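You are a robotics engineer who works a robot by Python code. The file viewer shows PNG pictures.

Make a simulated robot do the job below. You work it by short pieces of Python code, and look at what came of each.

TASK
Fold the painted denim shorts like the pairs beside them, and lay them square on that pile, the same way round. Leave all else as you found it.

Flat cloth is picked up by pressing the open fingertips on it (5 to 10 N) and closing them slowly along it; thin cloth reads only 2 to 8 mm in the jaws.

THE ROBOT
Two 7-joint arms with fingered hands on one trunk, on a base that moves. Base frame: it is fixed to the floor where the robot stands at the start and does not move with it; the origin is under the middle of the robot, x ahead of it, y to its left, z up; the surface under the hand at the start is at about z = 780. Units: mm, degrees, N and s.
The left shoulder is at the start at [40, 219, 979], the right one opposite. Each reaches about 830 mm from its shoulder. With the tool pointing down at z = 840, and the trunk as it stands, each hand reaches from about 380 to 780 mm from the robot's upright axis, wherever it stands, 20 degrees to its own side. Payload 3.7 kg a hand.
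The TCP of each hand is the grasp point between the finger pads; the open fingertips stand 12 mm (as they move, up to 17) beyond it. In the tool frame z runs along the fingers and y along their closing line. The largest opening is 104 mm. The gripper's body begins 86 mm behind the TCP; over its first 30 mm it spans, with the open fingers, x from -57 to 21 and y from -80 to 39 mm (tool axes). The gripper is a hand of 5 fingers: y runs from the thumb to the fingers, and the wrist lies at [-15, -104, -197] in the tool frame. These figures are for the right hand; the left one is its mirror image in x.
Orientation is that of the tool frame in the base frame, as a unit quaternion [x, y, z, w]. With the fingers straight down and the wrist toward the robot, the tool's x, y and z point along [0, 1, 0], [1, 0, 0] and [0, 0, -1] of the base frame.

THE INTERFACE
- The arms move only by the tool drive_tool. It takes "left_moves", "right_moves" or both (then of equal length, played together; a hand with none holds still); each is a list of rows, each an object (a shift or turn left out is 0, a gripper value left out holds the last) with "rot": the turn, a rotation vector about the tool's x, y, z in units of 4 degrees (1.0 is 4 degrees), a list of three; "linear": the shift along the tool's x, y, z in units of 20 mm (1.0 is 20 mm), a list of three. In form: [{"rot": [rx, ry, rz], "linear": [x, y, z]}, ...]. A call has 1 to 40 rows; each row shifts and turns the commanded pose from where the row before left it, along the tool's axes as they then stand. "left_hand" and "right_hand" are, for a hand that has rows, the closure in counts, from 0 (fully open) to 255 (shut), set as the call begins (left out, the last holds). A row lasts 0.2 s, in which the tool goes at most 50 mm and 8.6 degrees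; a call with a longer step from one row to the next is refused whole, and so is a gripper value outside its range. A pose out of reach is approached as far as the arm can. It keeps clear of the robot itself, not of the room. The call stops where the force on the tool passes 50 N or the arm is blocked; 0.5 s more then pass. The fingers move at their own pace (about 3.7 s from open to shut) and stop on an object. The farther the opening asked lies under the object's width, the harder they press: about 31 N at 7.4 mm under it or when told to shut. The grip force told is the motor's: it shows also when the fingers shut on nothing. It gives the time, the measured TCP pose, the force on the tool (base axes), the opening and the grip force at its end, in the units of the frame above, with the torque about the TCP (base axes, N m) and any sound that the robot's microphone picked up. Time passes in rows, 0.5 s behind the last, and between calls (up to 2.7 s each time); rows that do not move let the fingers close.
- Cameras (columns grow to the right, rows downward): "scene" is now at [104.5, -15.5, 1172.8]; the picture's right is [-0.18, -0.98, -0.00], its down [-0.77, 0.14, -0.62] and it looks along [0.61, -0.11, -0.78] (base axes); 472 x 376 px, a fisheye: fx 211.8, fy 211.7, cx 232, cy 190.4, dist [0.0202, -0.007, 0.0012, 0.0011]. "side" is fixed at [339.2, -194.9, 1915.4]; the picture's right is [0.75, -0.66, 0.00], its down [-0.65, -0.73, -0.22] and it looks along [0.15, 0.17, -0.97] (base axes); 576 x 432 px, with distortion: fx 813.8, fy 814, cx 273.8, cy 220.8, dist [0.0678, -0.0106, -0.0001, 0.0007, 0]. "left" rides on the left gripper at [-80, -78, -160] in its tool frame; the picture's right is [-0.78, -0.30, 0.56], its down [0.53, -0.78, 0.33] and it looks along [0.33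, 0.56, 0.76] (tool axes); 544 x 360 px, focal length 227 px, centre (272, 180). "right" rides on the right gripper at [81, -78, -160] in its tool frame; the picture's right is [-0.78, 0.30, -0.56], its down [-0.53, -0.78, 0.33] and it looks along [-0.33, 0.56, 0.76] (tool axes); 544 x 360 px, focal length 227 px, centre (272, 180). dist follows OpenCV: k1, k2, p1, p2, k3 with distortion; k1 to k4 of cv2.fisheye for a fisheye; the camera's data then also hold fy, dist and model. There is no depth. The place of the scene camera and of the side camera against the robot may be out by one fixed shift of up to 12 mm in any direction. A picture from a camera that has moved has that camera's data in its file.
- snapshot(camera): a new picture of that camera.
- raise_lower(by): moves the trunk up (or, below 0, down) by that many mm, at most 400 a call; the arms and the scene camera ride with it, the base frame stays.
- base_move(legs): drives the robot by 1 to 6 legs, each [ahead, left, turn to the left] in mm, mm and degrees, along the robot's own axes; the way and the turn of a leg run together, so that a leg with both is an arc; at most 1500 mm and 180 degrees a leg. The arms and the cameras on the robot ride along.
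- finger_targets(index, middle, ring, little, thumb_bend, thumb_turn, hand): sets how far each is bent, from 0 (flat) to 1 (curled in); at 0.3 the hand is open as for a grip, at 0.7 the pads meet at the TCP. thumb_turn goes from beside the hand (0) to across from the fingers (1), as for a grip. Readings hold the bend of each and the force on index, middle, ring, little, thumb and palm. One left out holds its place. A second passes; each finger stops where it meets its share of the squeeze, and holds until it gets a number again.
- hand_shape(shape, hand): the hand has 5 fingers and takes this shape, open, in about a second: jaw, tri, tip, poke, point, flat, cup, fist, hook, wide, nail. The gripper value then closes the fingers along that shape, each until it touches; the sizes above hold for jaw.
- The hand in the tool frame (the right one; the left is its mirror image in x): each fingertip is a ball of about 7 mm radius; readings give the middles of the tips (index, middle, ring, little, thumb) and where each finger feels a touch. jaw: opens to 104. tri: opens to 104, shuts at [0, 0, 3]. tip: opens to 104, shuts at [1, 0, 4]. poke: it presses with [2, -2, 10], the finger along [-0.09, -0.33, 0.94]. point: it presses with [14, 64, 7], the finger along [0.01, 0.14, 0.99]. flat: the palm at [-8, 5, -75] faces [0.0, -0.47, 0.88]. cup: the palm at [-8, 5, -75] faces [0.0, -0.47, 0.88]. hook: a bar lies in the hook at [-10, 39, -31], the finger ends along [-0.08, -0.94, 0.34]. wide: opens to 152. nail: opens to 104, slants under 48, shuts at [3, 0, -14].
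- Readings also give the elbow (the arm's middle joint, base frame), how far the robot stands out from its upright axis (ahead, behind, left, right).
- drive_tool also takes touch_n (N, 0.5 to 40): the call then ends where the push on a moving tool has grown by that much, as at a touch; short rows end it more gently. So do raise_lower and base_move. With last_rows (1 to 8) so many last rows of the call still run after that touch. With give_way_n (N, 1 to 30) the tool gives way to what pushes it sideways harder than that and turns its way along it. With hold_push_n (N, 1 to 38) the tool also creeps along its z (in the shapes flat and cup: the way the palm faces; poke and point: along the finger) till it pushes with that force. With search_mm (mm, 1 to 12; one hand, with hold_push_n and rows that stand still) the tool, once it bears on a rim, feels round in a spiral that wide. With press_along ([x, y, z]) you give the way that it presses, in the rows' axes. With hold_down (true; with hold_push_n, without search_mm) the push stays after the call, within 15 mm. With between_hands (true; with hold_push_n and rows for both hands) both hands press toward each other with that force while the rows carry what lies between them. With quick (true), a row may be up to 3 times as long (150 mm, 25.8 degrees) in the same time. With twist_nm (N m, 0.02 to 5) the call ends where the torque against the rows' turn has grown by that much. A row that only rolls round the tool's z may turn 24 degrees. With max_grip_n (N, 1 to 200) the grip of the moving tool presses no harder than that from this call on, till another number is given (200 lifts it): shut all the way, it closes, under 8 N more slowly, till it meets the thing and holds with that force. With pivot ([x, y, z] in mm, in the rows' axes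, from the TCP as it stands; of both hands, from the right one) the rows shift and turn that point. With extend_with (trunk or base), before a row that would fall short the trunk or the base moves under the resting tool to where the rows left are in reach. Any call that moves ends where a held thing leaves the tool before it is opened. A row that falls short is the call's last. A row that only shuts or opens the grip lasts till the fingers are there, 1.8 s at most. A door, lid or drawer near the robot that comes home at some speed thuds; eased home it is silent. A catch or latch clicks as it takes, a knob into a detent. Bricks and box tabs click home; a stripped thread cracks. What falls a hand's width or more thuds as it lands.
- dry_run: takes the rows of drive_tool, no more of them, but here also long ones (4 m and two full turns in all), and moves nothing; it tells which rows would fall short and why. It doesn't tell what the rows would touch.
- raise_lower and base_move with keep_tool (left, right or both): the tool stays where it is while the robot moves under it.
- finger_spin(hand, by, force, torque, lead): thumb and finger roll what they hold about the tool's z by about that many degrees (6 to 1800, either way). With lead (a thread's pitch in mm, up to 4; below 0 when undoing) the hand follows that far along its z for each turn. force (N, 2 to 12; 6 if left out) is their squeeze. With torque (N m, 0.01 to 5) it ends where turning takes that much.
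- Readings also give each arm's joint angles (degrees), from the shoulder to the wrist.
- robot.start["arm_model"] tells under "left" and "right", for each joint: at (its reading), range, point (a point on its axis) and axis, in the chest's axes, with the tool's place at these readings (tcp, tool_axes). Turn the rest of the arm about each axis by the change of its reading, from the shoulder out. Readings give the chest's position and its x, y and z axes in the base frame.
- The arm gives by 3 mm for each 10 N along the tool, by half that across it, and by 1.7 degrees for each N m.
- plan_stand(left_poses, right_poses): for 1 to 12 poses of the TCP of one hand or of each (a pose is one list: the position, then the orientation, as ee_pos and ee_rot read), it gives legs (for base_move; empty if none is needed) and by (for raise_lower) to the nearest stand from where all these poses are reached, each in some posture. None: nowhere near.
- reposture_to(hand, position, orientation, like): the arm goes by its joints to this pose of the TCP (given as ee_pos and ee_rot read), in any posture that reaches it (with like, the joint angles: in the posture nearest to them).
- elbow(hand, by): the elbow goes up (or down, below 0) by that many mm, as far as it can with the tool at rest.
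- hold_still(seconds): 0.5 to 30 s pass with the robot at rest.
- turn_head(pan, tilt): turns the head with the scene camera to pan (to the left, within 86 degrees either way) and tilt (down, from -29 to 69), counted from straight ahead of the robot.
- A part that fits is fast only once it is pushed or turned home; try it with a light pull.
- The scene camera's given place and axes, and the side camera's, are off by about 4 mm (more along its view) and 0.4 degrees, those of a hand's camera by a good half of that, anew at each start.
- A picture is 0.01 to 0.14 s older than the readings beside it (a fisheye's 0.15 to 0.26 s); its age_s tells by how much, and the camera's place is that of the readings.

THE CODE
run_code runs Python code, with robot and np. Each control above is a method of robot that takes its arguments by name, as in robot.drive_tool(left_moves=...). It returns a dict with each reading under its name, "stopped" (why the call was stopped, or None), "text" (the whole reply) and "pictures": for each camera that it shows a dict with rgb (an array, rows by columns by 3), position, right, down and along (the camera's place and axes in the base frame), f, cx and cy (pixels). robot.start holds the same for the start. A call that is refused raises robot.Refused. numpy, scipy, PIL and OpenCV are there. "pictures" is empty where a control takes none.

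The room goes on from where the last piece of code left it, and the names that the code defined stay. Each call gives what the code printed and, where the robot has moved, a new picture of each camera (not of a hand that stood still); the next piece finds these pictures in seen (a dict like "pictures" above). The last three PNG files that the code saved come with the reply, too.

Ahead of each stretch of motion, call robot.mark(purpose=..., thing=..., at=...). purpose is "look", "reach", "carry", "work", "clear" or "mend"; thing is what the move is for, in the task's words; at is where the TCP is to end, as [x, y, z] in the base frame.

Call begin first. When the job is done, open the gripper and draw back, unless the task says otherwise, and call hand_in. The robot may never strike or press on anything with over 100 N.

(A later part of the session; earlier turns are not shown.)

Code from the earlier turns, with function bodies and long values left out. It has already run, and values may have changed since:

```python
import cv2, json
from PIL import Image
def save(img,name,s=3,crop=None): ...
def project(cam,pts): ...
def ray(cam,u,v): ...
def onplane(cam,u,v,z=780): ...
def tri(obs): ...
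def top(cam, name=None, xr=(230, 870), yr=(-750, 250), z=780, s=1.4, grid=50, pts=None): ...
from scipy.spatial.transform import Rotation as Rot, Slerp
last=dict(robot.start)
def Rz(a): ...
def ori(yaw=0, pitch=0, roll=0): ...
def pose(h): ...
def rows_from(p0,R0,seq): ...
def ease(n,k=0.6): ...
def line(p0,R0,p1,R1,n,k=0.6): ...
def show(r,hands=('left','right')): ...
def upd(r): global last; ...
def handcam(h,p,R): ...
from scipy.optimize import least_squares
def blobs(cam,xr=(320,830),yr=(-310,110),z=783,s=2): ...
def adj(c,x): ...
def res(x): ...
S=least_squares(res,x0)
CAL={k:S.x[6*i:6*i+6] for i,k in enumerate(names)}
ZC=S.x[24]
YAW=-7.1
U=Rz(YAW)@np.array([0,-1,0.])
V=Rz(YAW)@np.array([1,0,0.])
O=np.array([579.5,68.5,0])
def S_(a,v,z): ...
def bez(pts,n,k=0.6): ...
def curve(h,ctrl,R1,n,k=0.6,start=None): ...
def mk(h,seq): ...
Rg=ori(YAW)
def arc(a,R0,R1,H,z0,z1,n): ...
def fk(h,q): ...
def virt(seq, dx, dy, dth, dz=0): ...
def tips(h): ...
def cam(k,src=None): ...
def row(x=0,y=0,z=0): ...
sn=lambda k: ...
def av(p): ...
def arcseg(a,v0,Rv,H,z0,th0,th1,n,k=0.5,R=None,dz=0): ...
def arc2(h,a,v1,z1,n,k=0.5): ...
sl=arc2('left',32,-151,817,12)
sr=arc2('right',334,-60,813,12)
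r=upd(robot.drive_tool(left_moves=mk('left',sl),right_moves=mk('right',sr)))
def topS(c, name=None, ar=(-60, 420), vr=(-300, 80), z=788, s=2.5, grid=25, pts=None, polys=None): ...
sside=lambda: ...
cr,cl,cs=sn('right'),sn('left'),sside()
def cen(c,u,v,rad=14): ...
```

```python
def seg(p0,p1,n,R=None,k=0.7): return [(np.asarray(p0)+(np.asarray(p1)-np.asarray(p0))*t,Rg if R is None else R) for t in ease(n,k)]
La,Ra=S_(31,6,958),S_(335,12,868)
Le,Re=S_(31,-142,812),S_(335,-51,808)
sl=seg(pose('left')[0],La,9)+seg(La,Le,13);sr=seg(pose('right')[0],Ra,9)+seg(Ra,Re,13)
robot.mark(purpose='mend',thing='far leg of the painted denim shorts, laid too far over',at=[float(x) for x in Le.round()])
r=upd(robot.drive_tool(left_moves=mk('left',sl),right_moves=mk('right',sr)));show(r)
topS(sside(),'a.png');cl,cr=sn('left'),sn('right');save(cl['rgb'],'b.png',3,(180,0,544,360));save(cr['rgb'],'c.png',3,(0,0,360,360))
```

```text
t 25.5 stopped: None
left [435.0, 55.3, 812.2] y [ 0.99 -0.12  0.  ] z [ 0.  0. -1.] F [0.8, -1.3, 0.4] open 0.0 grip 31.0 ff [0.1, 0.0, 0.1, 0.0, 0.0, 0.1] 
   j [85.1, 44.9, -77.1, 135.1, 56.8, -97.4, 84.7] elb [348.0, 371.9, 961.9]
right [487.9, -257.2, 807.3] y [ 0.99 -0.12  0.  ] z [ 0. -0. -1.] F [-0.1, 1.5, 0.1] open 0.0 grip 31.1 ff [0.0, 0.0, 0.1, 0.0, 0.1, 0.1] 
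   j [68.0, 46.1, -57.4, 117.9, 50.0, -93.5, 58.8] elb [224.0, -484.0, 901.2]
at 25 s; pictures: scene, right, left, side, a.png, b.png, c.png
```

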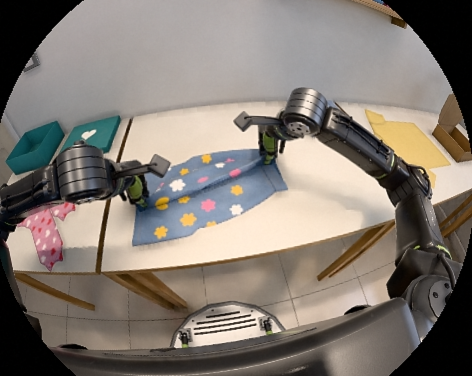

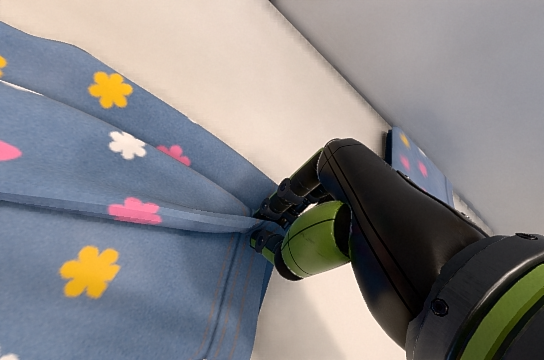

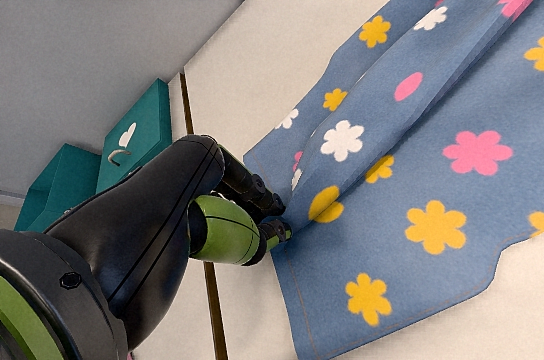

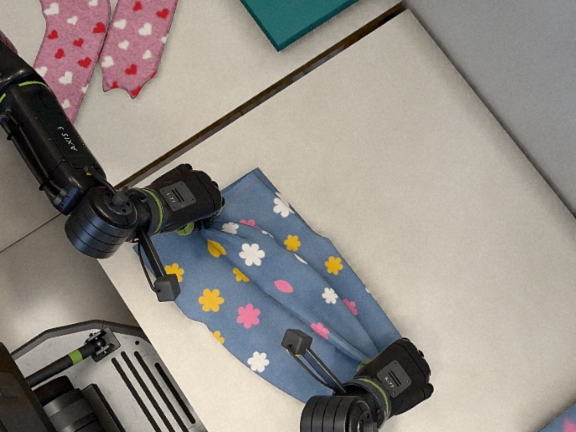

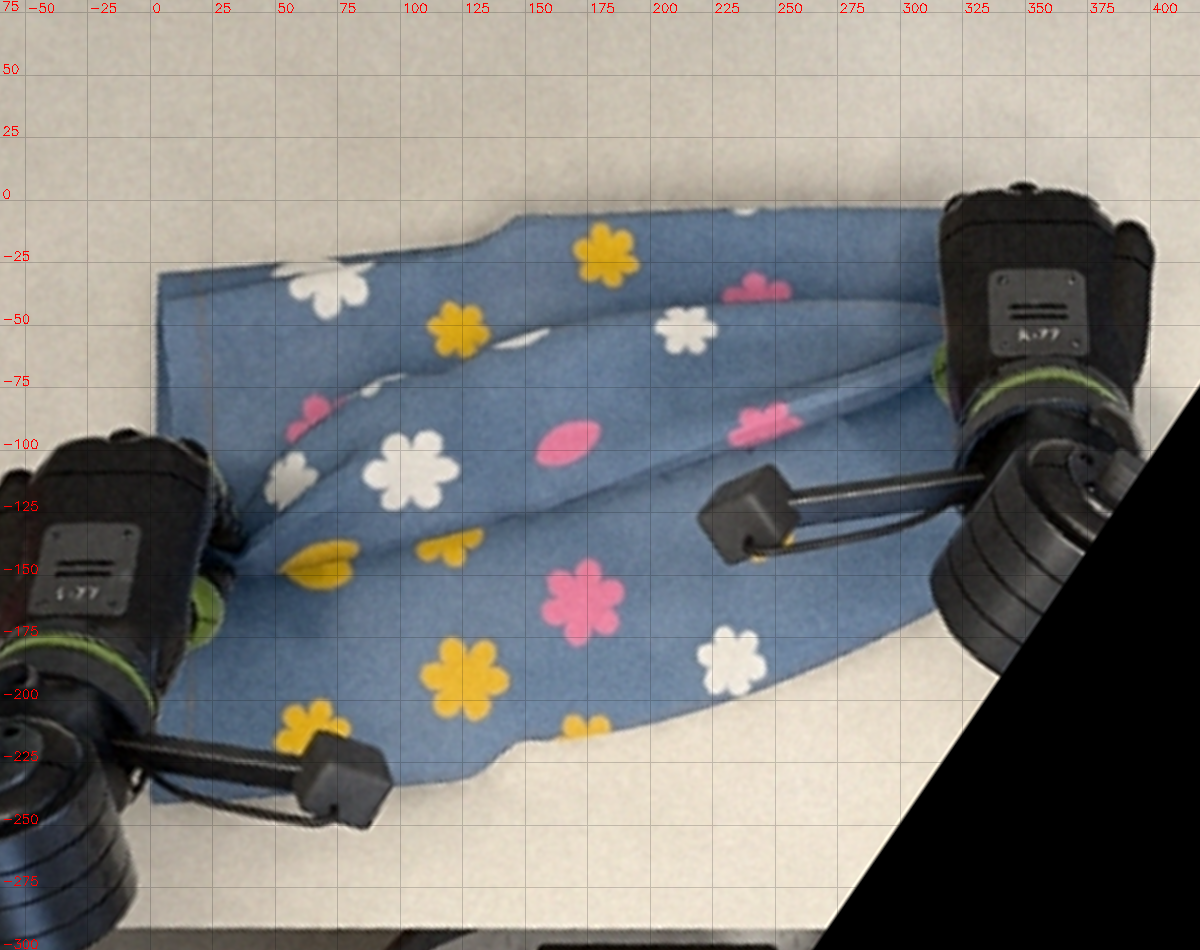

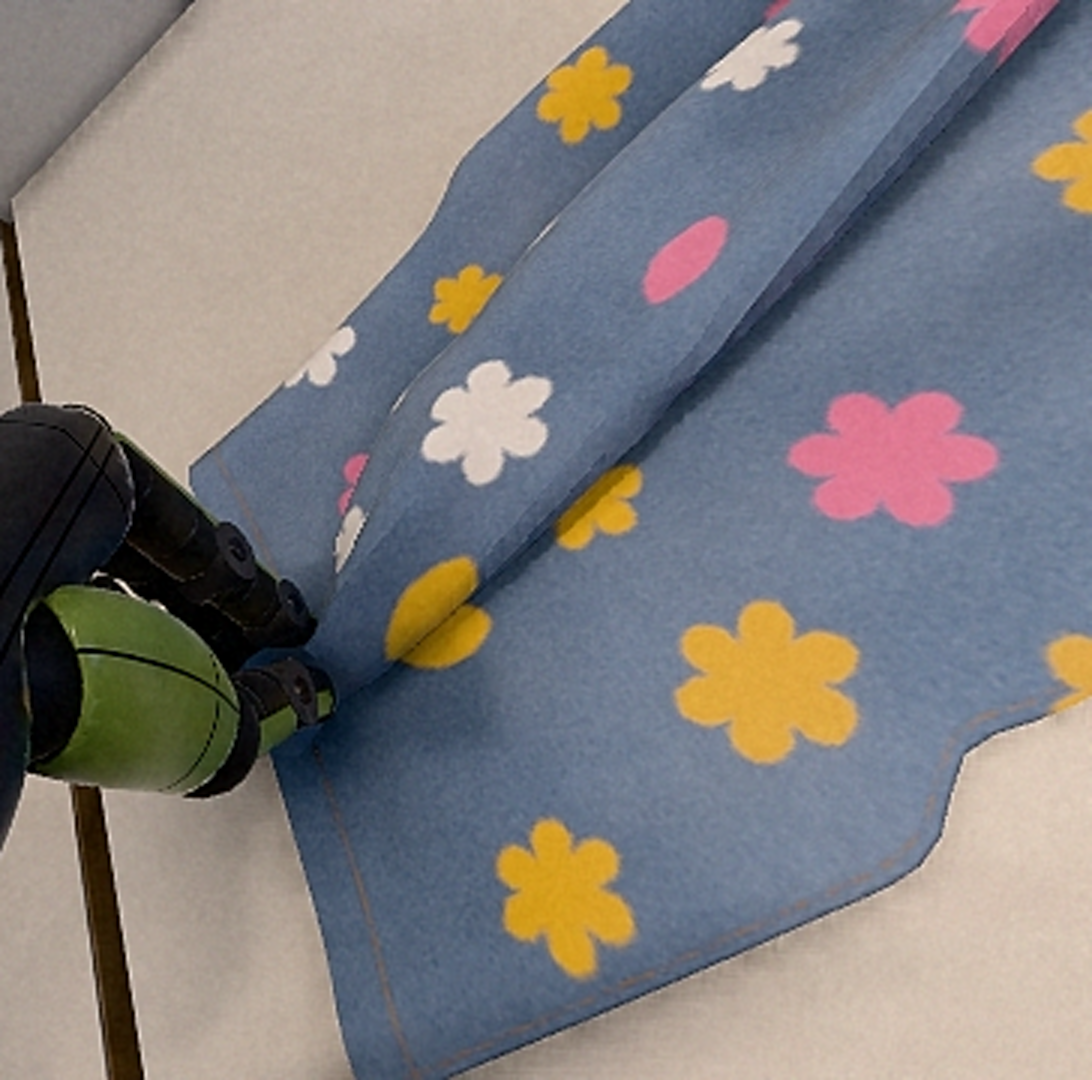

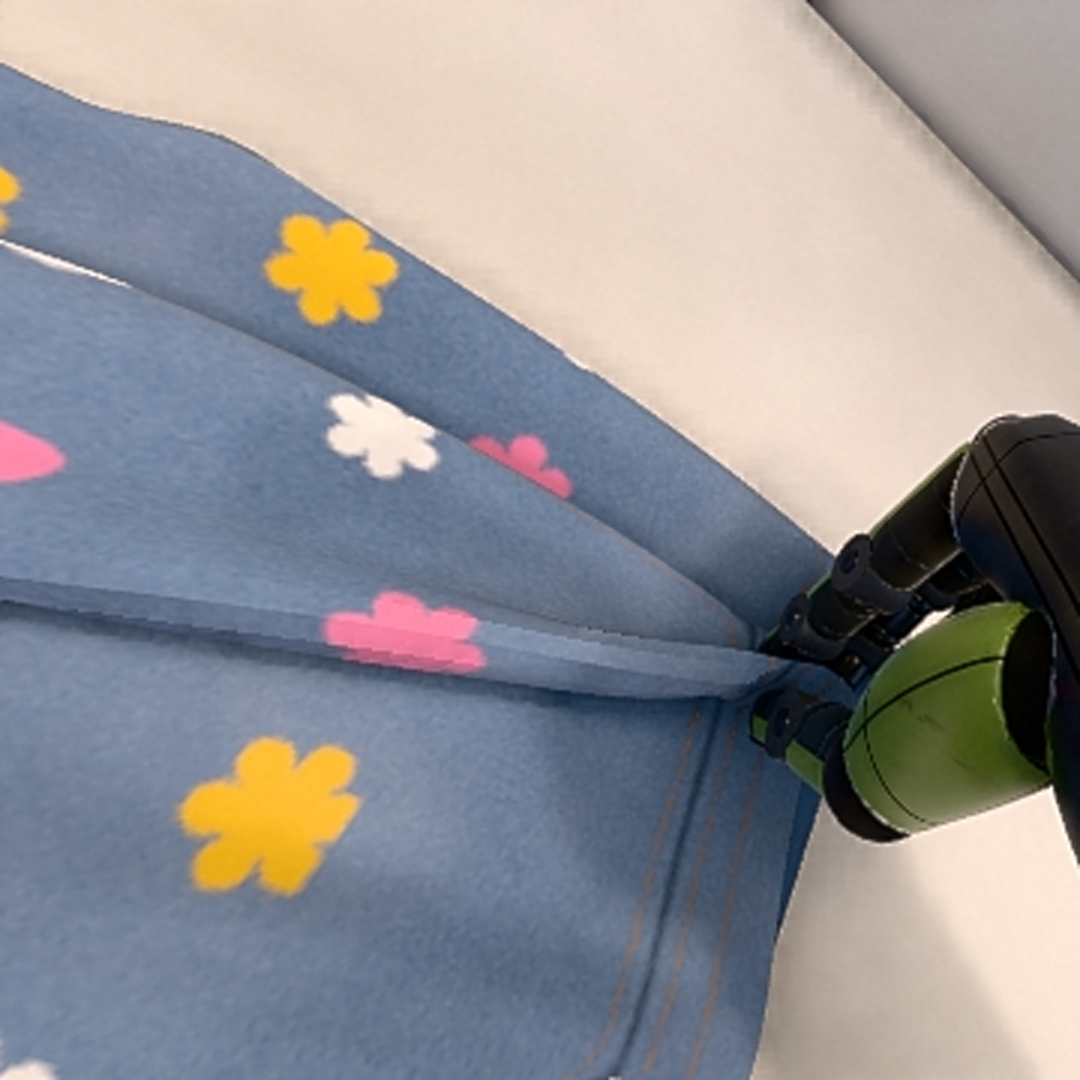

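```python
def tcp_for(tipc,R,w,y0=7): return np.asarray(tipc)-R@np.array([0,y0+w/2,4.])
def tipmid(h): return tips(h)[:2].mean(0)
print(av(tipmid('left')),av(tipmid('right')))
n=8;t=ease(n,0.4);ws=np.minimum(40,28*0.2*np.arange(1,n+1))
def rel(h,a,z1,dv):
    _,v0,z0=av(tipmid(h));y0=np.mean([q[1] for q in last[h+'_fingertips'][:2]])
    out=[]
    for s,w in zip(t,ws):
        R=ori(YAW,-20*s);yy=y0+(27-y0)*w/40
        out.append((S_(a,v0+dv*s,z0+(z1-z0)*s)-R@np.array([0,yy,4.]),R))
    return out
sl=rel('left',31,805,-12);sr=rel('right',335,801.5,-12)
Rp=ori(YAW,-20)
ext_l=[(tcp_for(S_(31,v,803),Rp,40),Rp) for v in(-190,-220,-250)];ext_r=[(tcp_for(S_(335,v,800),Rp,40),Rp) for v in(-100,-130,-160)]
print(robot.dry_run(left_moves=mk('left',sl+ext_l),right_moves=mk('right',sr+ext_r))['text'])
```

```text
[  28.89738796 -138.46778953  807.4       ] [337.47325357 -50.42294524 803.40007296]
left hand would fall short: row 11 (row 11: joint 4 at its end (1 is at the shoulder); short by 7.0 mm and 0.0 degrees; the last pose is in reach with the trunk moved by -50.0 mm; with extend_with the robot looks for a place from which the rows are in reach)
left fingertips at the last pose, as now bent (base frame): [[306.0, 66.0, 809.0], [304.0, 82.0, 811.0], [307.0, 99.0, 814.0], [314.0, 113.0, 827.0], [295.0, 71.0, 815.0]]
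right fingertips at the last pose, as now bent (base frame): [[356.0, -235.0, 810.0], [353.0, -252.0, 810.0], [352.0, -268.0, 814.0], [356.0, -285.0, 824.0], [341.0, -237.0, 817.0]]
at 25 s; pictures: scene, side
```

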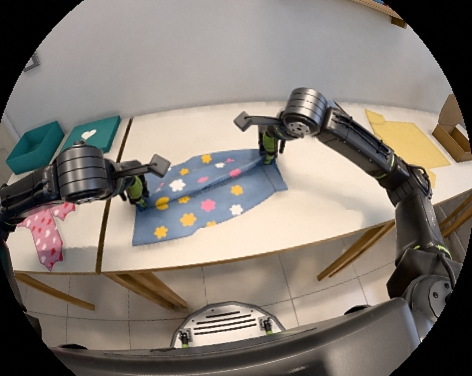

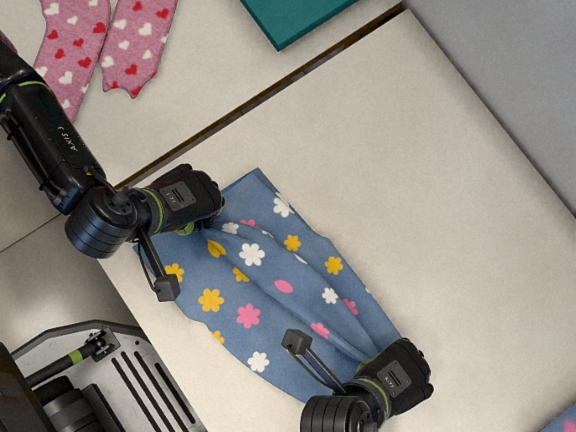

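```python
robot.mark(purpose='work',thing='let go and brush the margin of the painted denim shorts flat',at=[float(x) for x in ext_l[-1][0].round()])
r=upd(robot.drive_tool(left_moves=mk('left',sl),right_moves=mk('right',sr),left_hand=157,right_hand=157));show(r)
print(av(tipmid('left')),av(tipmid('right')))
topS(sside(),'a.png',pts=np.r_[tips('left'),tips('right')]);cl,cr=sn('left'),sn('right');save(cl['rgb'],'b.png',3,(180,0,544,360));save(cr['rgb'],'c.png',3,(0,0,360,360))
```

```text
t 27.5 stopped: None
left [402.3, 59.8, 818.0] y [ 0.93 -0.12 -0.34] z [-0.34  0.05 -0.94] F [0.4, 0.4, 0.7] open 40.6 grip 0.1 ff [0.1, 0.0, 0.1, 0.0, 0.0, 0.0] 
   j [86.4, 42.7, -72.5, 125.8, 79.4, -101.2, 79.6] elb [355.1, 363.0, 968.1]
right [452.1, -253.8, 814.7] y [ 0.93 -0.12 -0.35] z [-0.34  0.04 -0.94] F [0.0, 0.1, 0.1] open 41.2 grip 0.0 ff [0.0, 0.0, 0.0, 0.0, 0.0, 0.0] 
   j [76.3, 43.3, -60.6, 108.0, 71.0, -103.3, 57.0] elb [243.8, -474.1, 930.0]
[  27.57820557 -150.92011382  805.28637688] [338.63396798 -62.76650169 801.45279754]
at 27 s; pictures: scene, right, left, side, a.png, b.png, c.png
```

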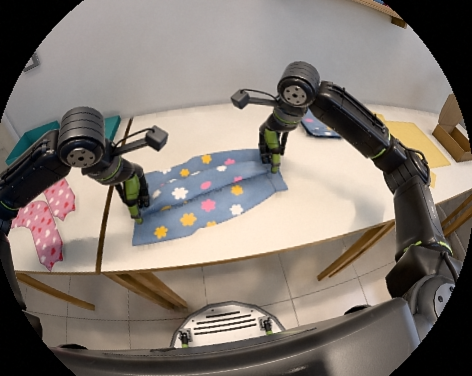

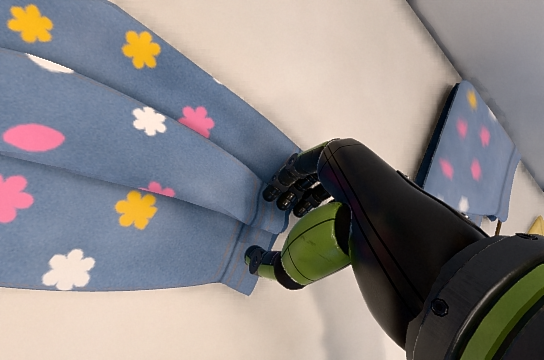

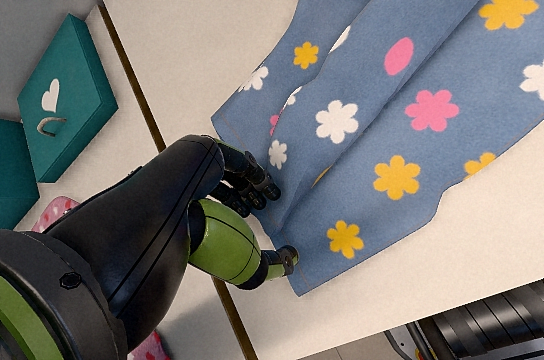

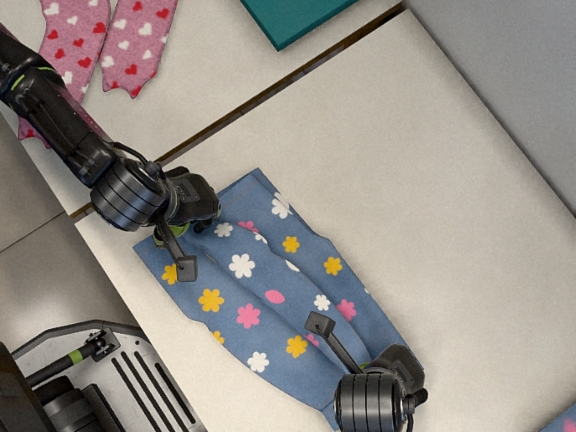

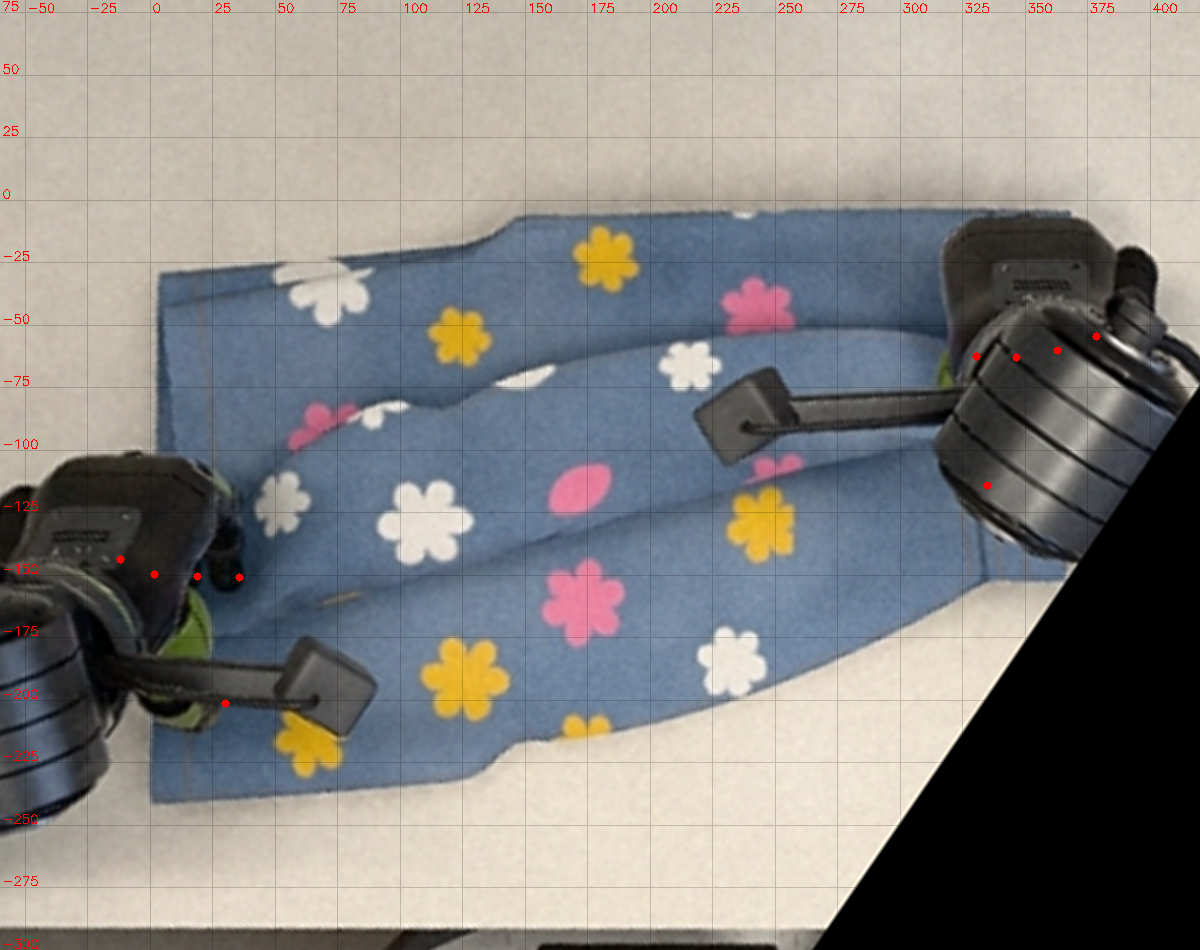

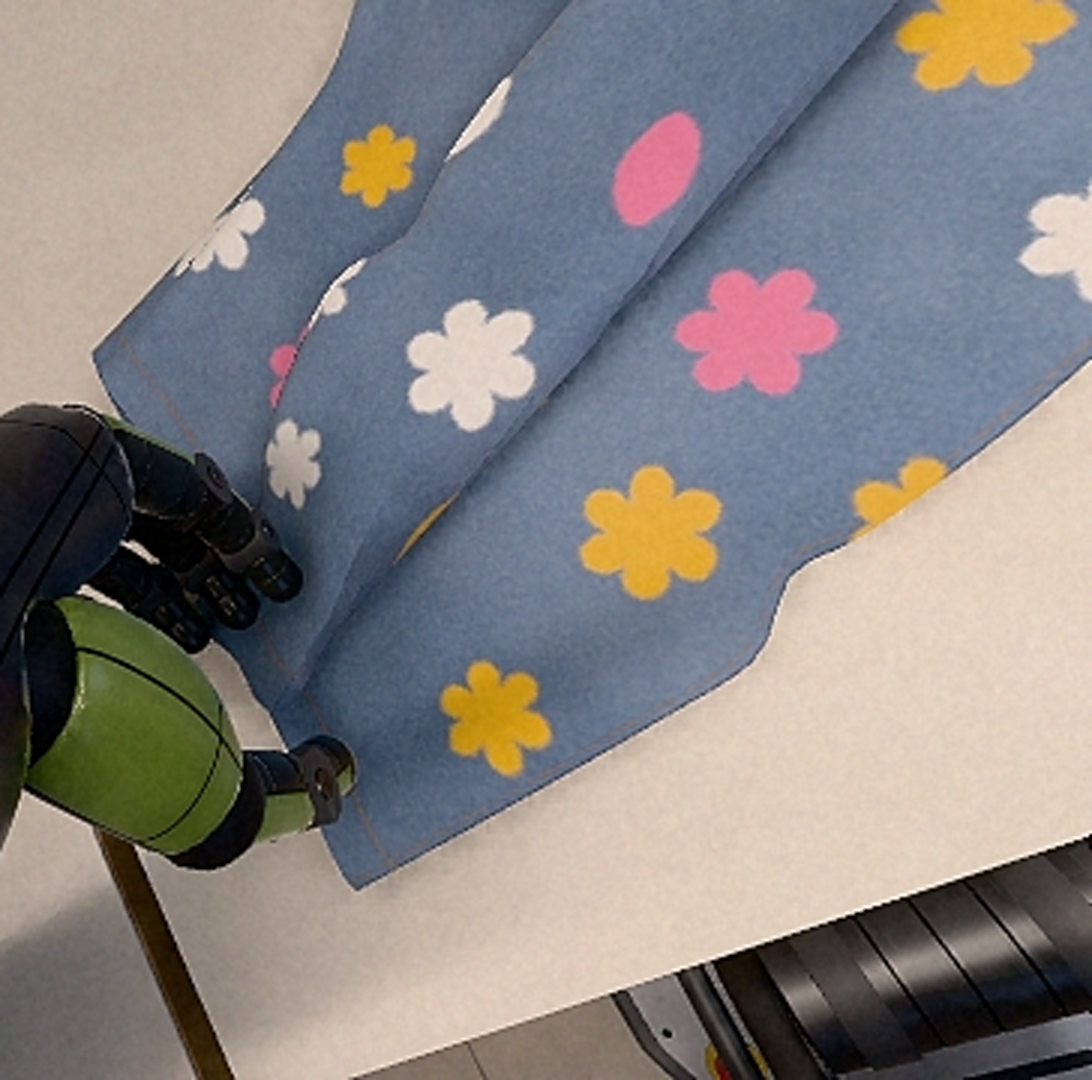

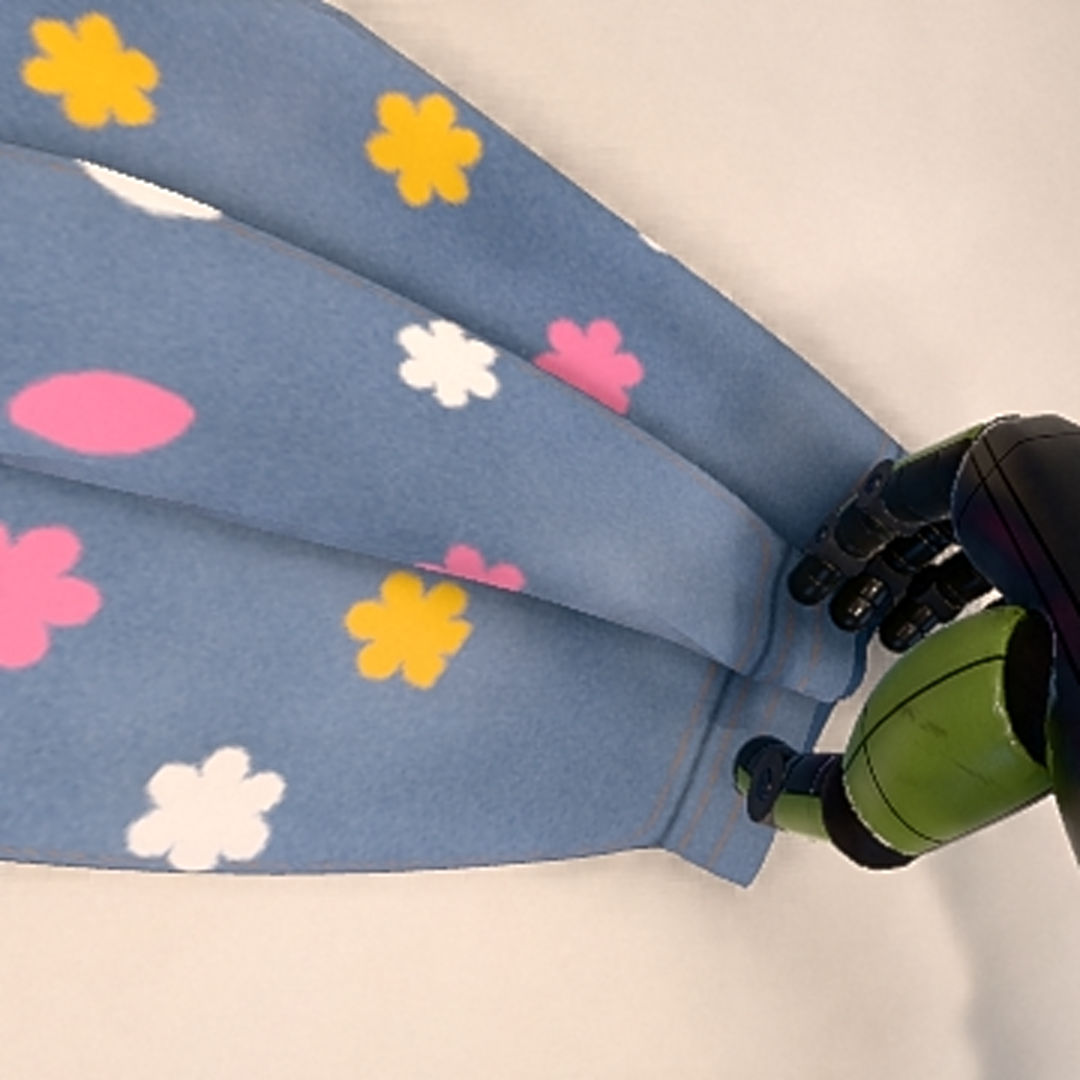

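```python
def tipmove(h,a,v,z,R1,n,k=0.5):
    p0,R0=pose(h);c0=tipmid(h);loc=R0.T@(c0-p0);s=Slerp([0,1],Rot.from_matrix([R0,R1]));c1=S_(a,v,z)
    out=[]
    for t in ease(n,k):
        R=s(min(t,1)).as_matrix();out.append((c0+(c1-c0)*t-R@loc,R))
    return out
sl=tipmove('left',26,-200,804,ori(YAW,-24),7);sr=tipmove('right',340,-110,799.5,ori(YAW,-24),7)
r=upd(robot.drive_tool(left_moves=mk('left',sl),right_moves=mk('right',sr)));show(r)
print(av(tipmid('left')),av(tipmid('right')))
topS(sside(),'a.png',pts=np.r_[tips('left'),tips('right')]);cl,cr=sn('left'),sn('right');save(cl['rgb'],'b.png',3,(180,0,544,360));save(cr['rgb'],'c.png',3,(0,0,360,360))
```

```text
t 29.3 stopped: None
left [354.9, 67.0, 817.5] y [ 0.91 -0.12 -0.41] z [-0.4   0.05 -0.91] F [0.5, 0.6, 1.0] open 40.6 grip 0.0 ff [0.0, 0.0, 0.0, 0.0, 0.1, 0.0] 
   j [90.2, 45.0, -75.9, 132.5, 86.7, -99.5, 85.9] elb [347.9, 373.0, 984.9]
right [406.1, -250.1, 814.7] y [ 0.91 -0.11 -0.4 ] z [-0.4   0.05 -0.92] F [0.1, 0.1, 0.3] open 40.6 grip 0.0 ff [0.0, 0.0, 0.0, 0.0, 0.0, 0.1] 
   j [80.5, 48.4, -66.4, 115.7, 78.9, -101.5, 62.9] elb [226.2, -492.9, 950.0]
[  26.36428652 -199.8028459   803.12122275] [ 340.44802549 -109.63987517  800.11558917]
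at 29 s; pictures: scene, right, left, side, a.png, b.png, c.png
```

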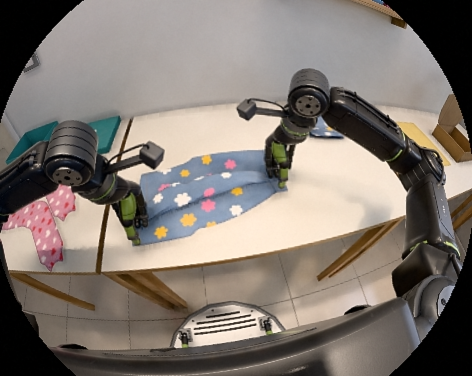

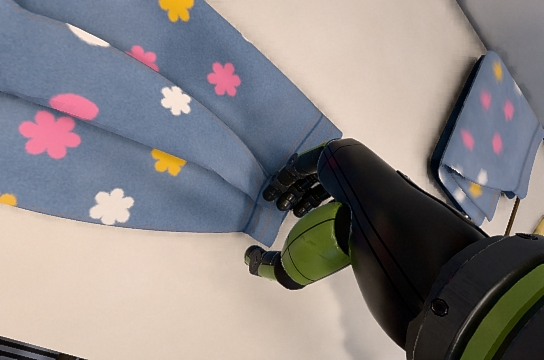

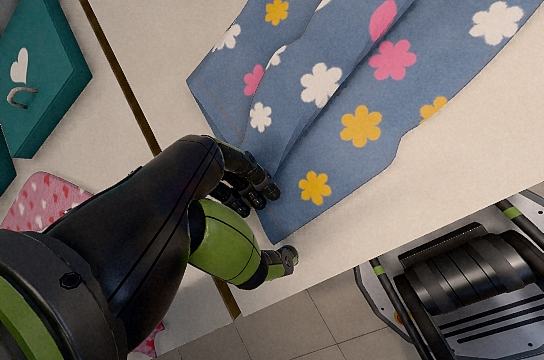

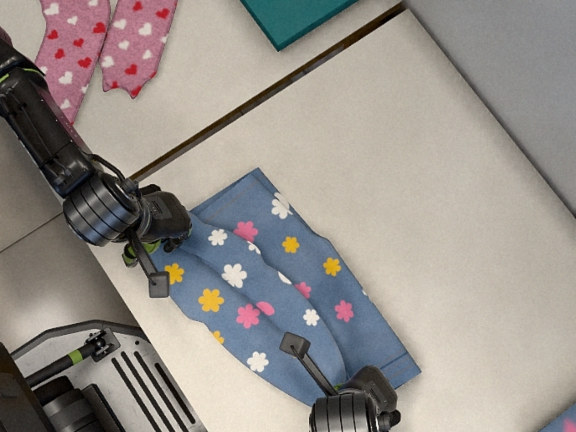

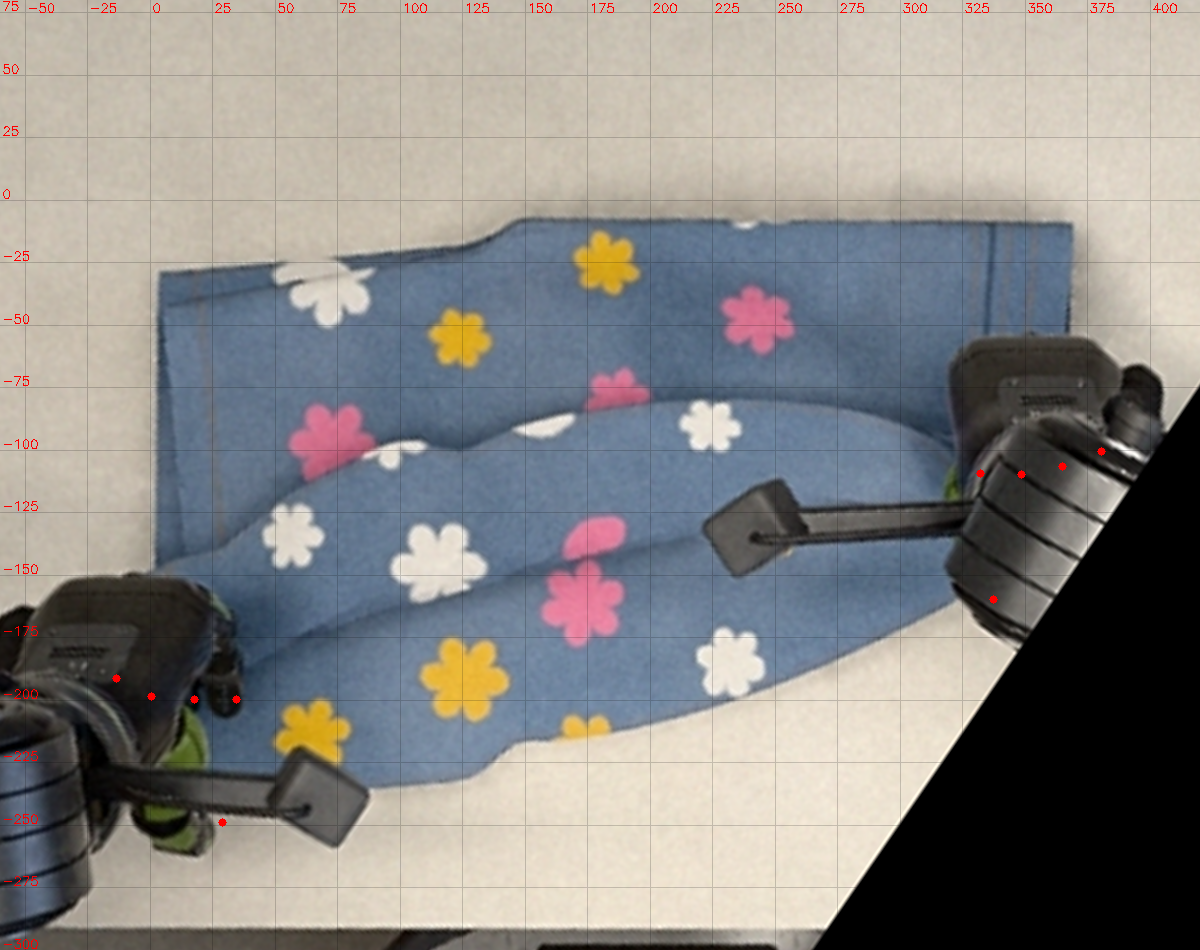

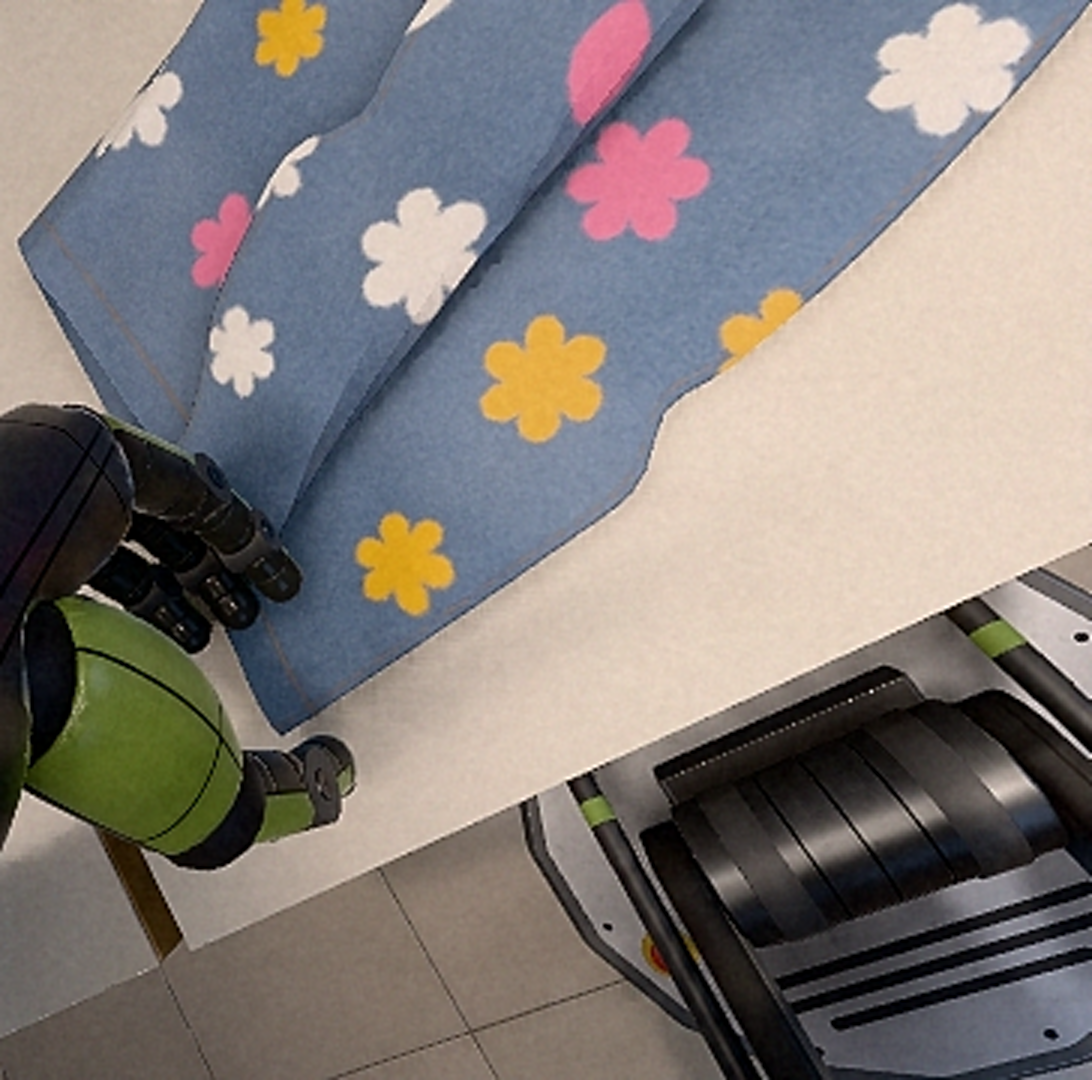

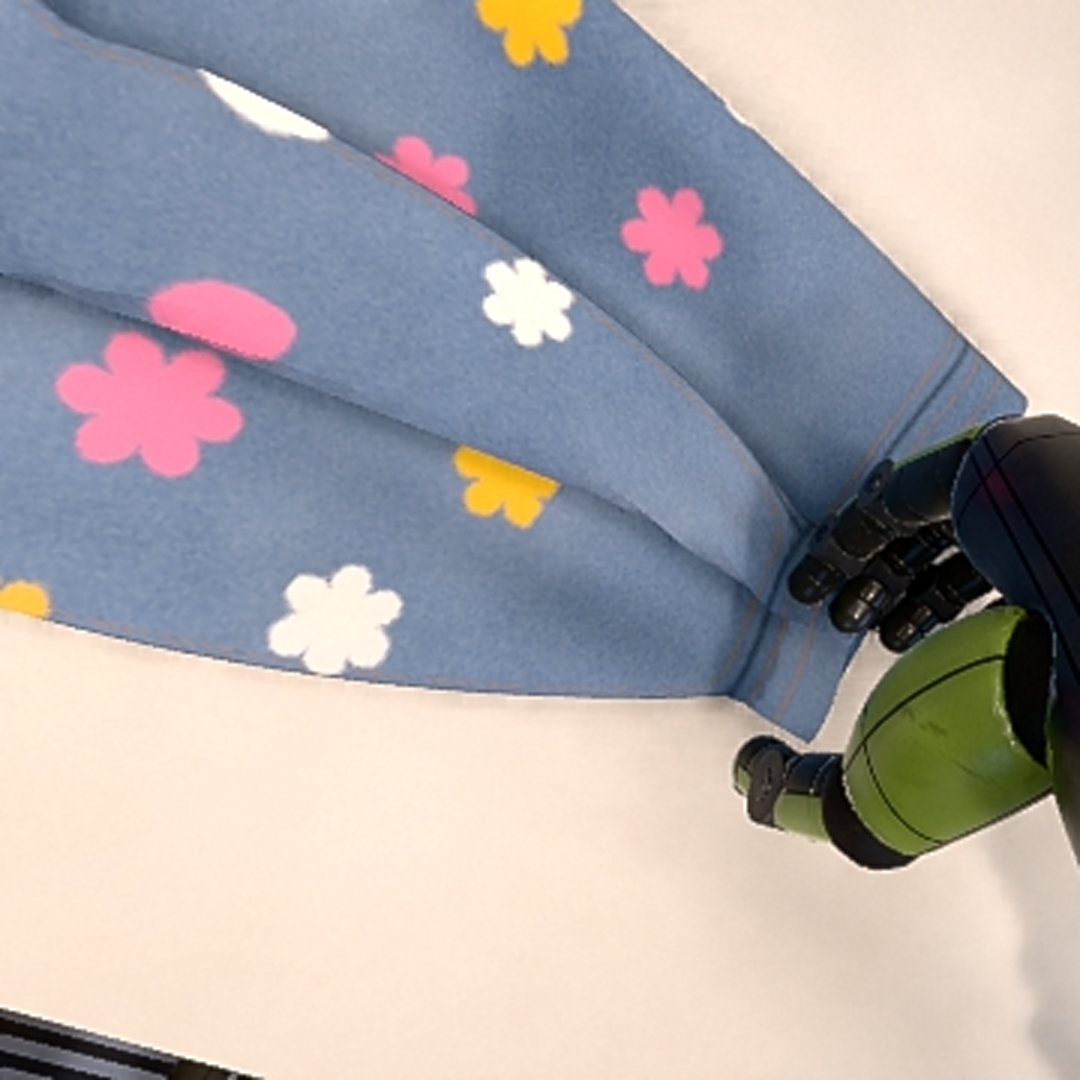

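```python
cs=sside()
FL=S.x[25:].reshape(-1,2)
print(np.round([av([*p,0])[:2] for p in FL]))
def fixcam(c,k,pairs):
    # translation-only correction from flowers of the unmoved near leg
    base=adj(c,np.r_[0,0,0,CAL[k][3:]])
    def f(x): return np.concatenate([project(adj(base,np.r_[x,0,0,0]),p)-uv for p,uv in pairs])
    s=least_squares(f,np.zeros(3));print(k,'shift',s.x.round(1),'rms px',np.sqrt(np.mean(s.fun**2)).round(2))
    return adj(base,np.r_[s.x,0,0,0])
def flower(a,v):
    j=np.argmin([np.linalg.norm(av([*p,0])[:2]-[a,v]) for p in FL]);return np.r_[FL[j],ZC]
cl2=fixcam(cl,'left',[(flower(65,-215),np.array(cen(cl,314,188))),(flower(126,-192),np.array(cen(cl,361,126))),(flower(173,-161),np.array(cen(cl,392,60)))])
for nm,o in [('white big',[(cl2,320,85),(cs,234,274)]),('white small',[(cl2,260,117),(cs,217,237)]),('yel',[(cl2,277,12),(cs,291,245)]),
   ('white hip',[(cr,175,100),(cs,312,317)]),('pink main',[(cr,224,79),(cs,344,310)]),('white bottom',[(cr,112,207),(cs,259,361)]),('pink bottom',[(cr,50,134),(cs,249,316)]),('leaf',[(cr,74,106),(cl2,383,20)]),('edge white',[(cr,88,36),(cs,285,279)])]:
    p,e=tri([(c,*cen(c,u,v)) for c,u,v in o]);print(nm,av(p).round(1),np.round(e,1))
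save(sn('scene')['rgb'],'b.png',7,(110,130,310,260))
```

```text
[[  65.  156.]
 [ 119.   53.]
 [ 181.   26.]
 [  73.  -86.]
 [ 118. -132.]
 [ 245. -128.]
 [  66. -146.]
 [ 126. -191.]
 [  65. -214.]
 [ 176.  158.]
 [ 242.  116.]
 [  64.   92.]
 [ 180.   84.]
 [ 240.   52.]
 [ 179.  -35.]
 [ 242.  -70.]
 [ 176.  -91.]
 [ 173. -160.]]
left shift [-0.   1.8 -2.6] rms px 0.14
white big [ 117.6 -145.8  803.1] [0.3 0.3]
white small [  60.6 -135.1  804.8] [0.1 0.1]
yel [124.1 -55.3 790.5] [0.2 0.2]
white hip [225.8 -92.6 811.6] [0.3 0.3]
pink main [243.2 -49.2 799.1] [0.1 0.1]
white bottom [ 232.1 -182.8  787.3] [0.8 0.8]
pink bottom [ 176.3 -155.6  797.6] [2. 2.]
leaf [ 179.1 -134.1  800.8] [1.1 1.1]
edge white [160.9 -91.3 805.3] [1. 1.]
at 29 s; pictures: b.png
```

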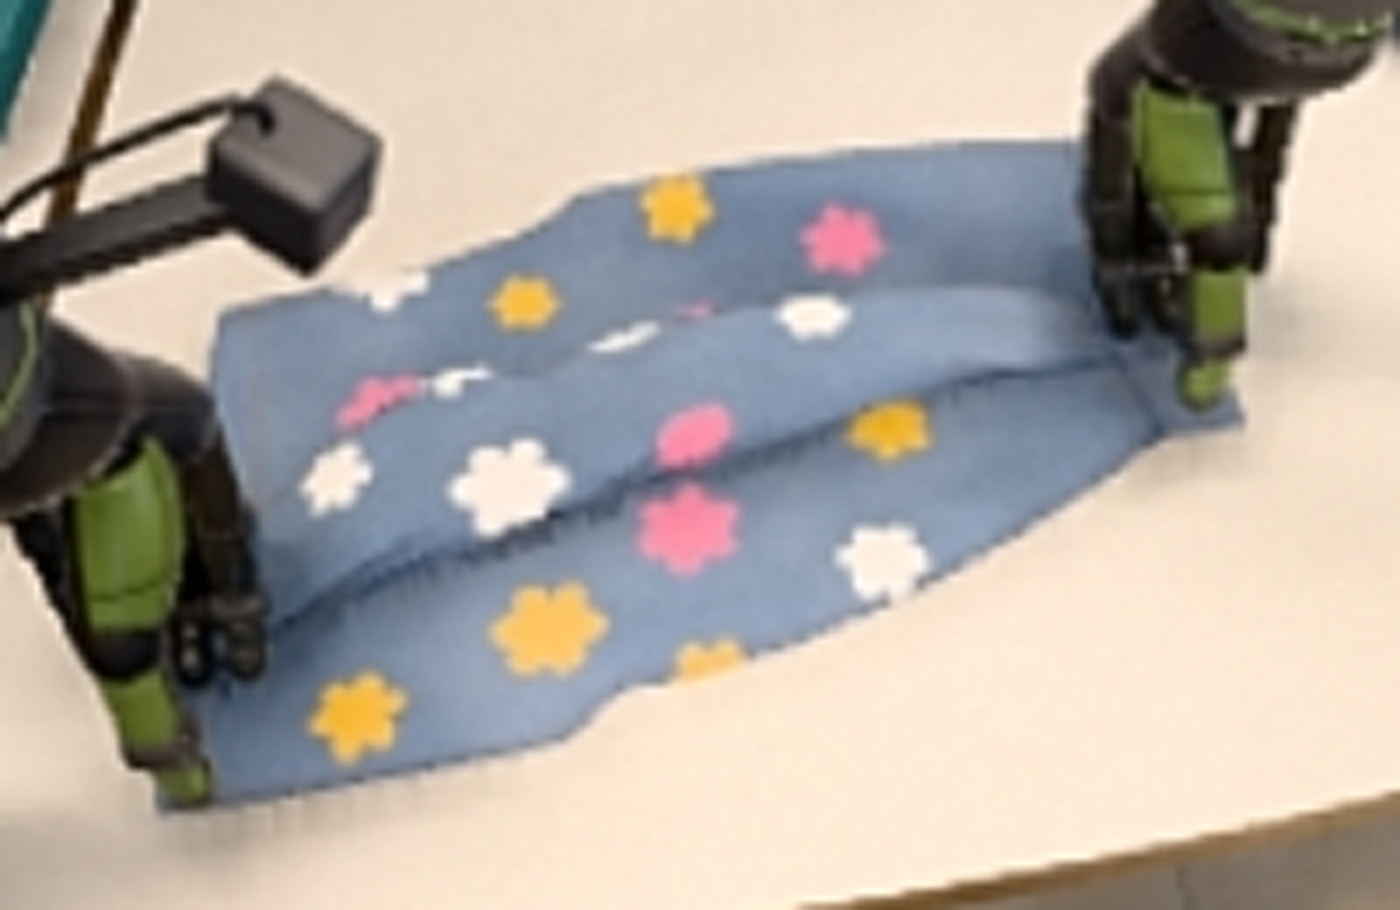

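```python
n=8
sr=tipmove('right',339,-150,799.5,ori(YAW,-24),n)
pl,Rl=pose('left')
sl=curve('left',[pl+[0,0,60],S_(60,-130,875)],ori(YAW,-20),n)
r=upd(robot.drive_tool(left_moves=mk('left',sl),right_moves=mk('right',sr)));show(r)
print(av(tipmid('left')),av(tipmid('right')))
topS(sside(),'a.png',pts=np.r_[tips('left'),tips('right')]);cl,cr=sn('left'),sn('right');save(sn('scene')['rgb'],'b.png',7,(110,130,310,260));save(cr['rgb'],'c.png',3,(0,0,360,360))
```

```text
t 31.4 stopped: None
left [442.7, 24.9, 875.0] y [ 0.93 -0.12 -0.34] z [-0.34  0.04 -0.94] F [0.4, 0.5, 0.7] open 40.6 grip 0.1 ff [0.0, 0.0, 0.0, 0.0, 0.1, 0.1] 
   j [98.6, 35.0, -77.3, 111.2, 86.4, -99.7, 74.9] elb [372.0, 325.2, 1023.0]
right [366.2, -243.1, 814.3] y [ 0.91 -0.11 -0.41] z [-0.41  0.05 -0.91] F [-0.2, -0.1, 0.0] open 40.6 grip 0.1 ff [0.0, 0.0, 0.0, 0.0, 0.1, 0.0] 
   j [79.9, 50.8, -65.3, 124.1, 81.4, -103.4, 69.1] elb [214.9, -500.9, 948.9]
[  57.22961773 -106.53360561  862.25090692] [ 338.49915894 -150.26172542  799.47453784]
at 31 s; pictures: scene, right, left, side, a.png, b.png, c.png
```

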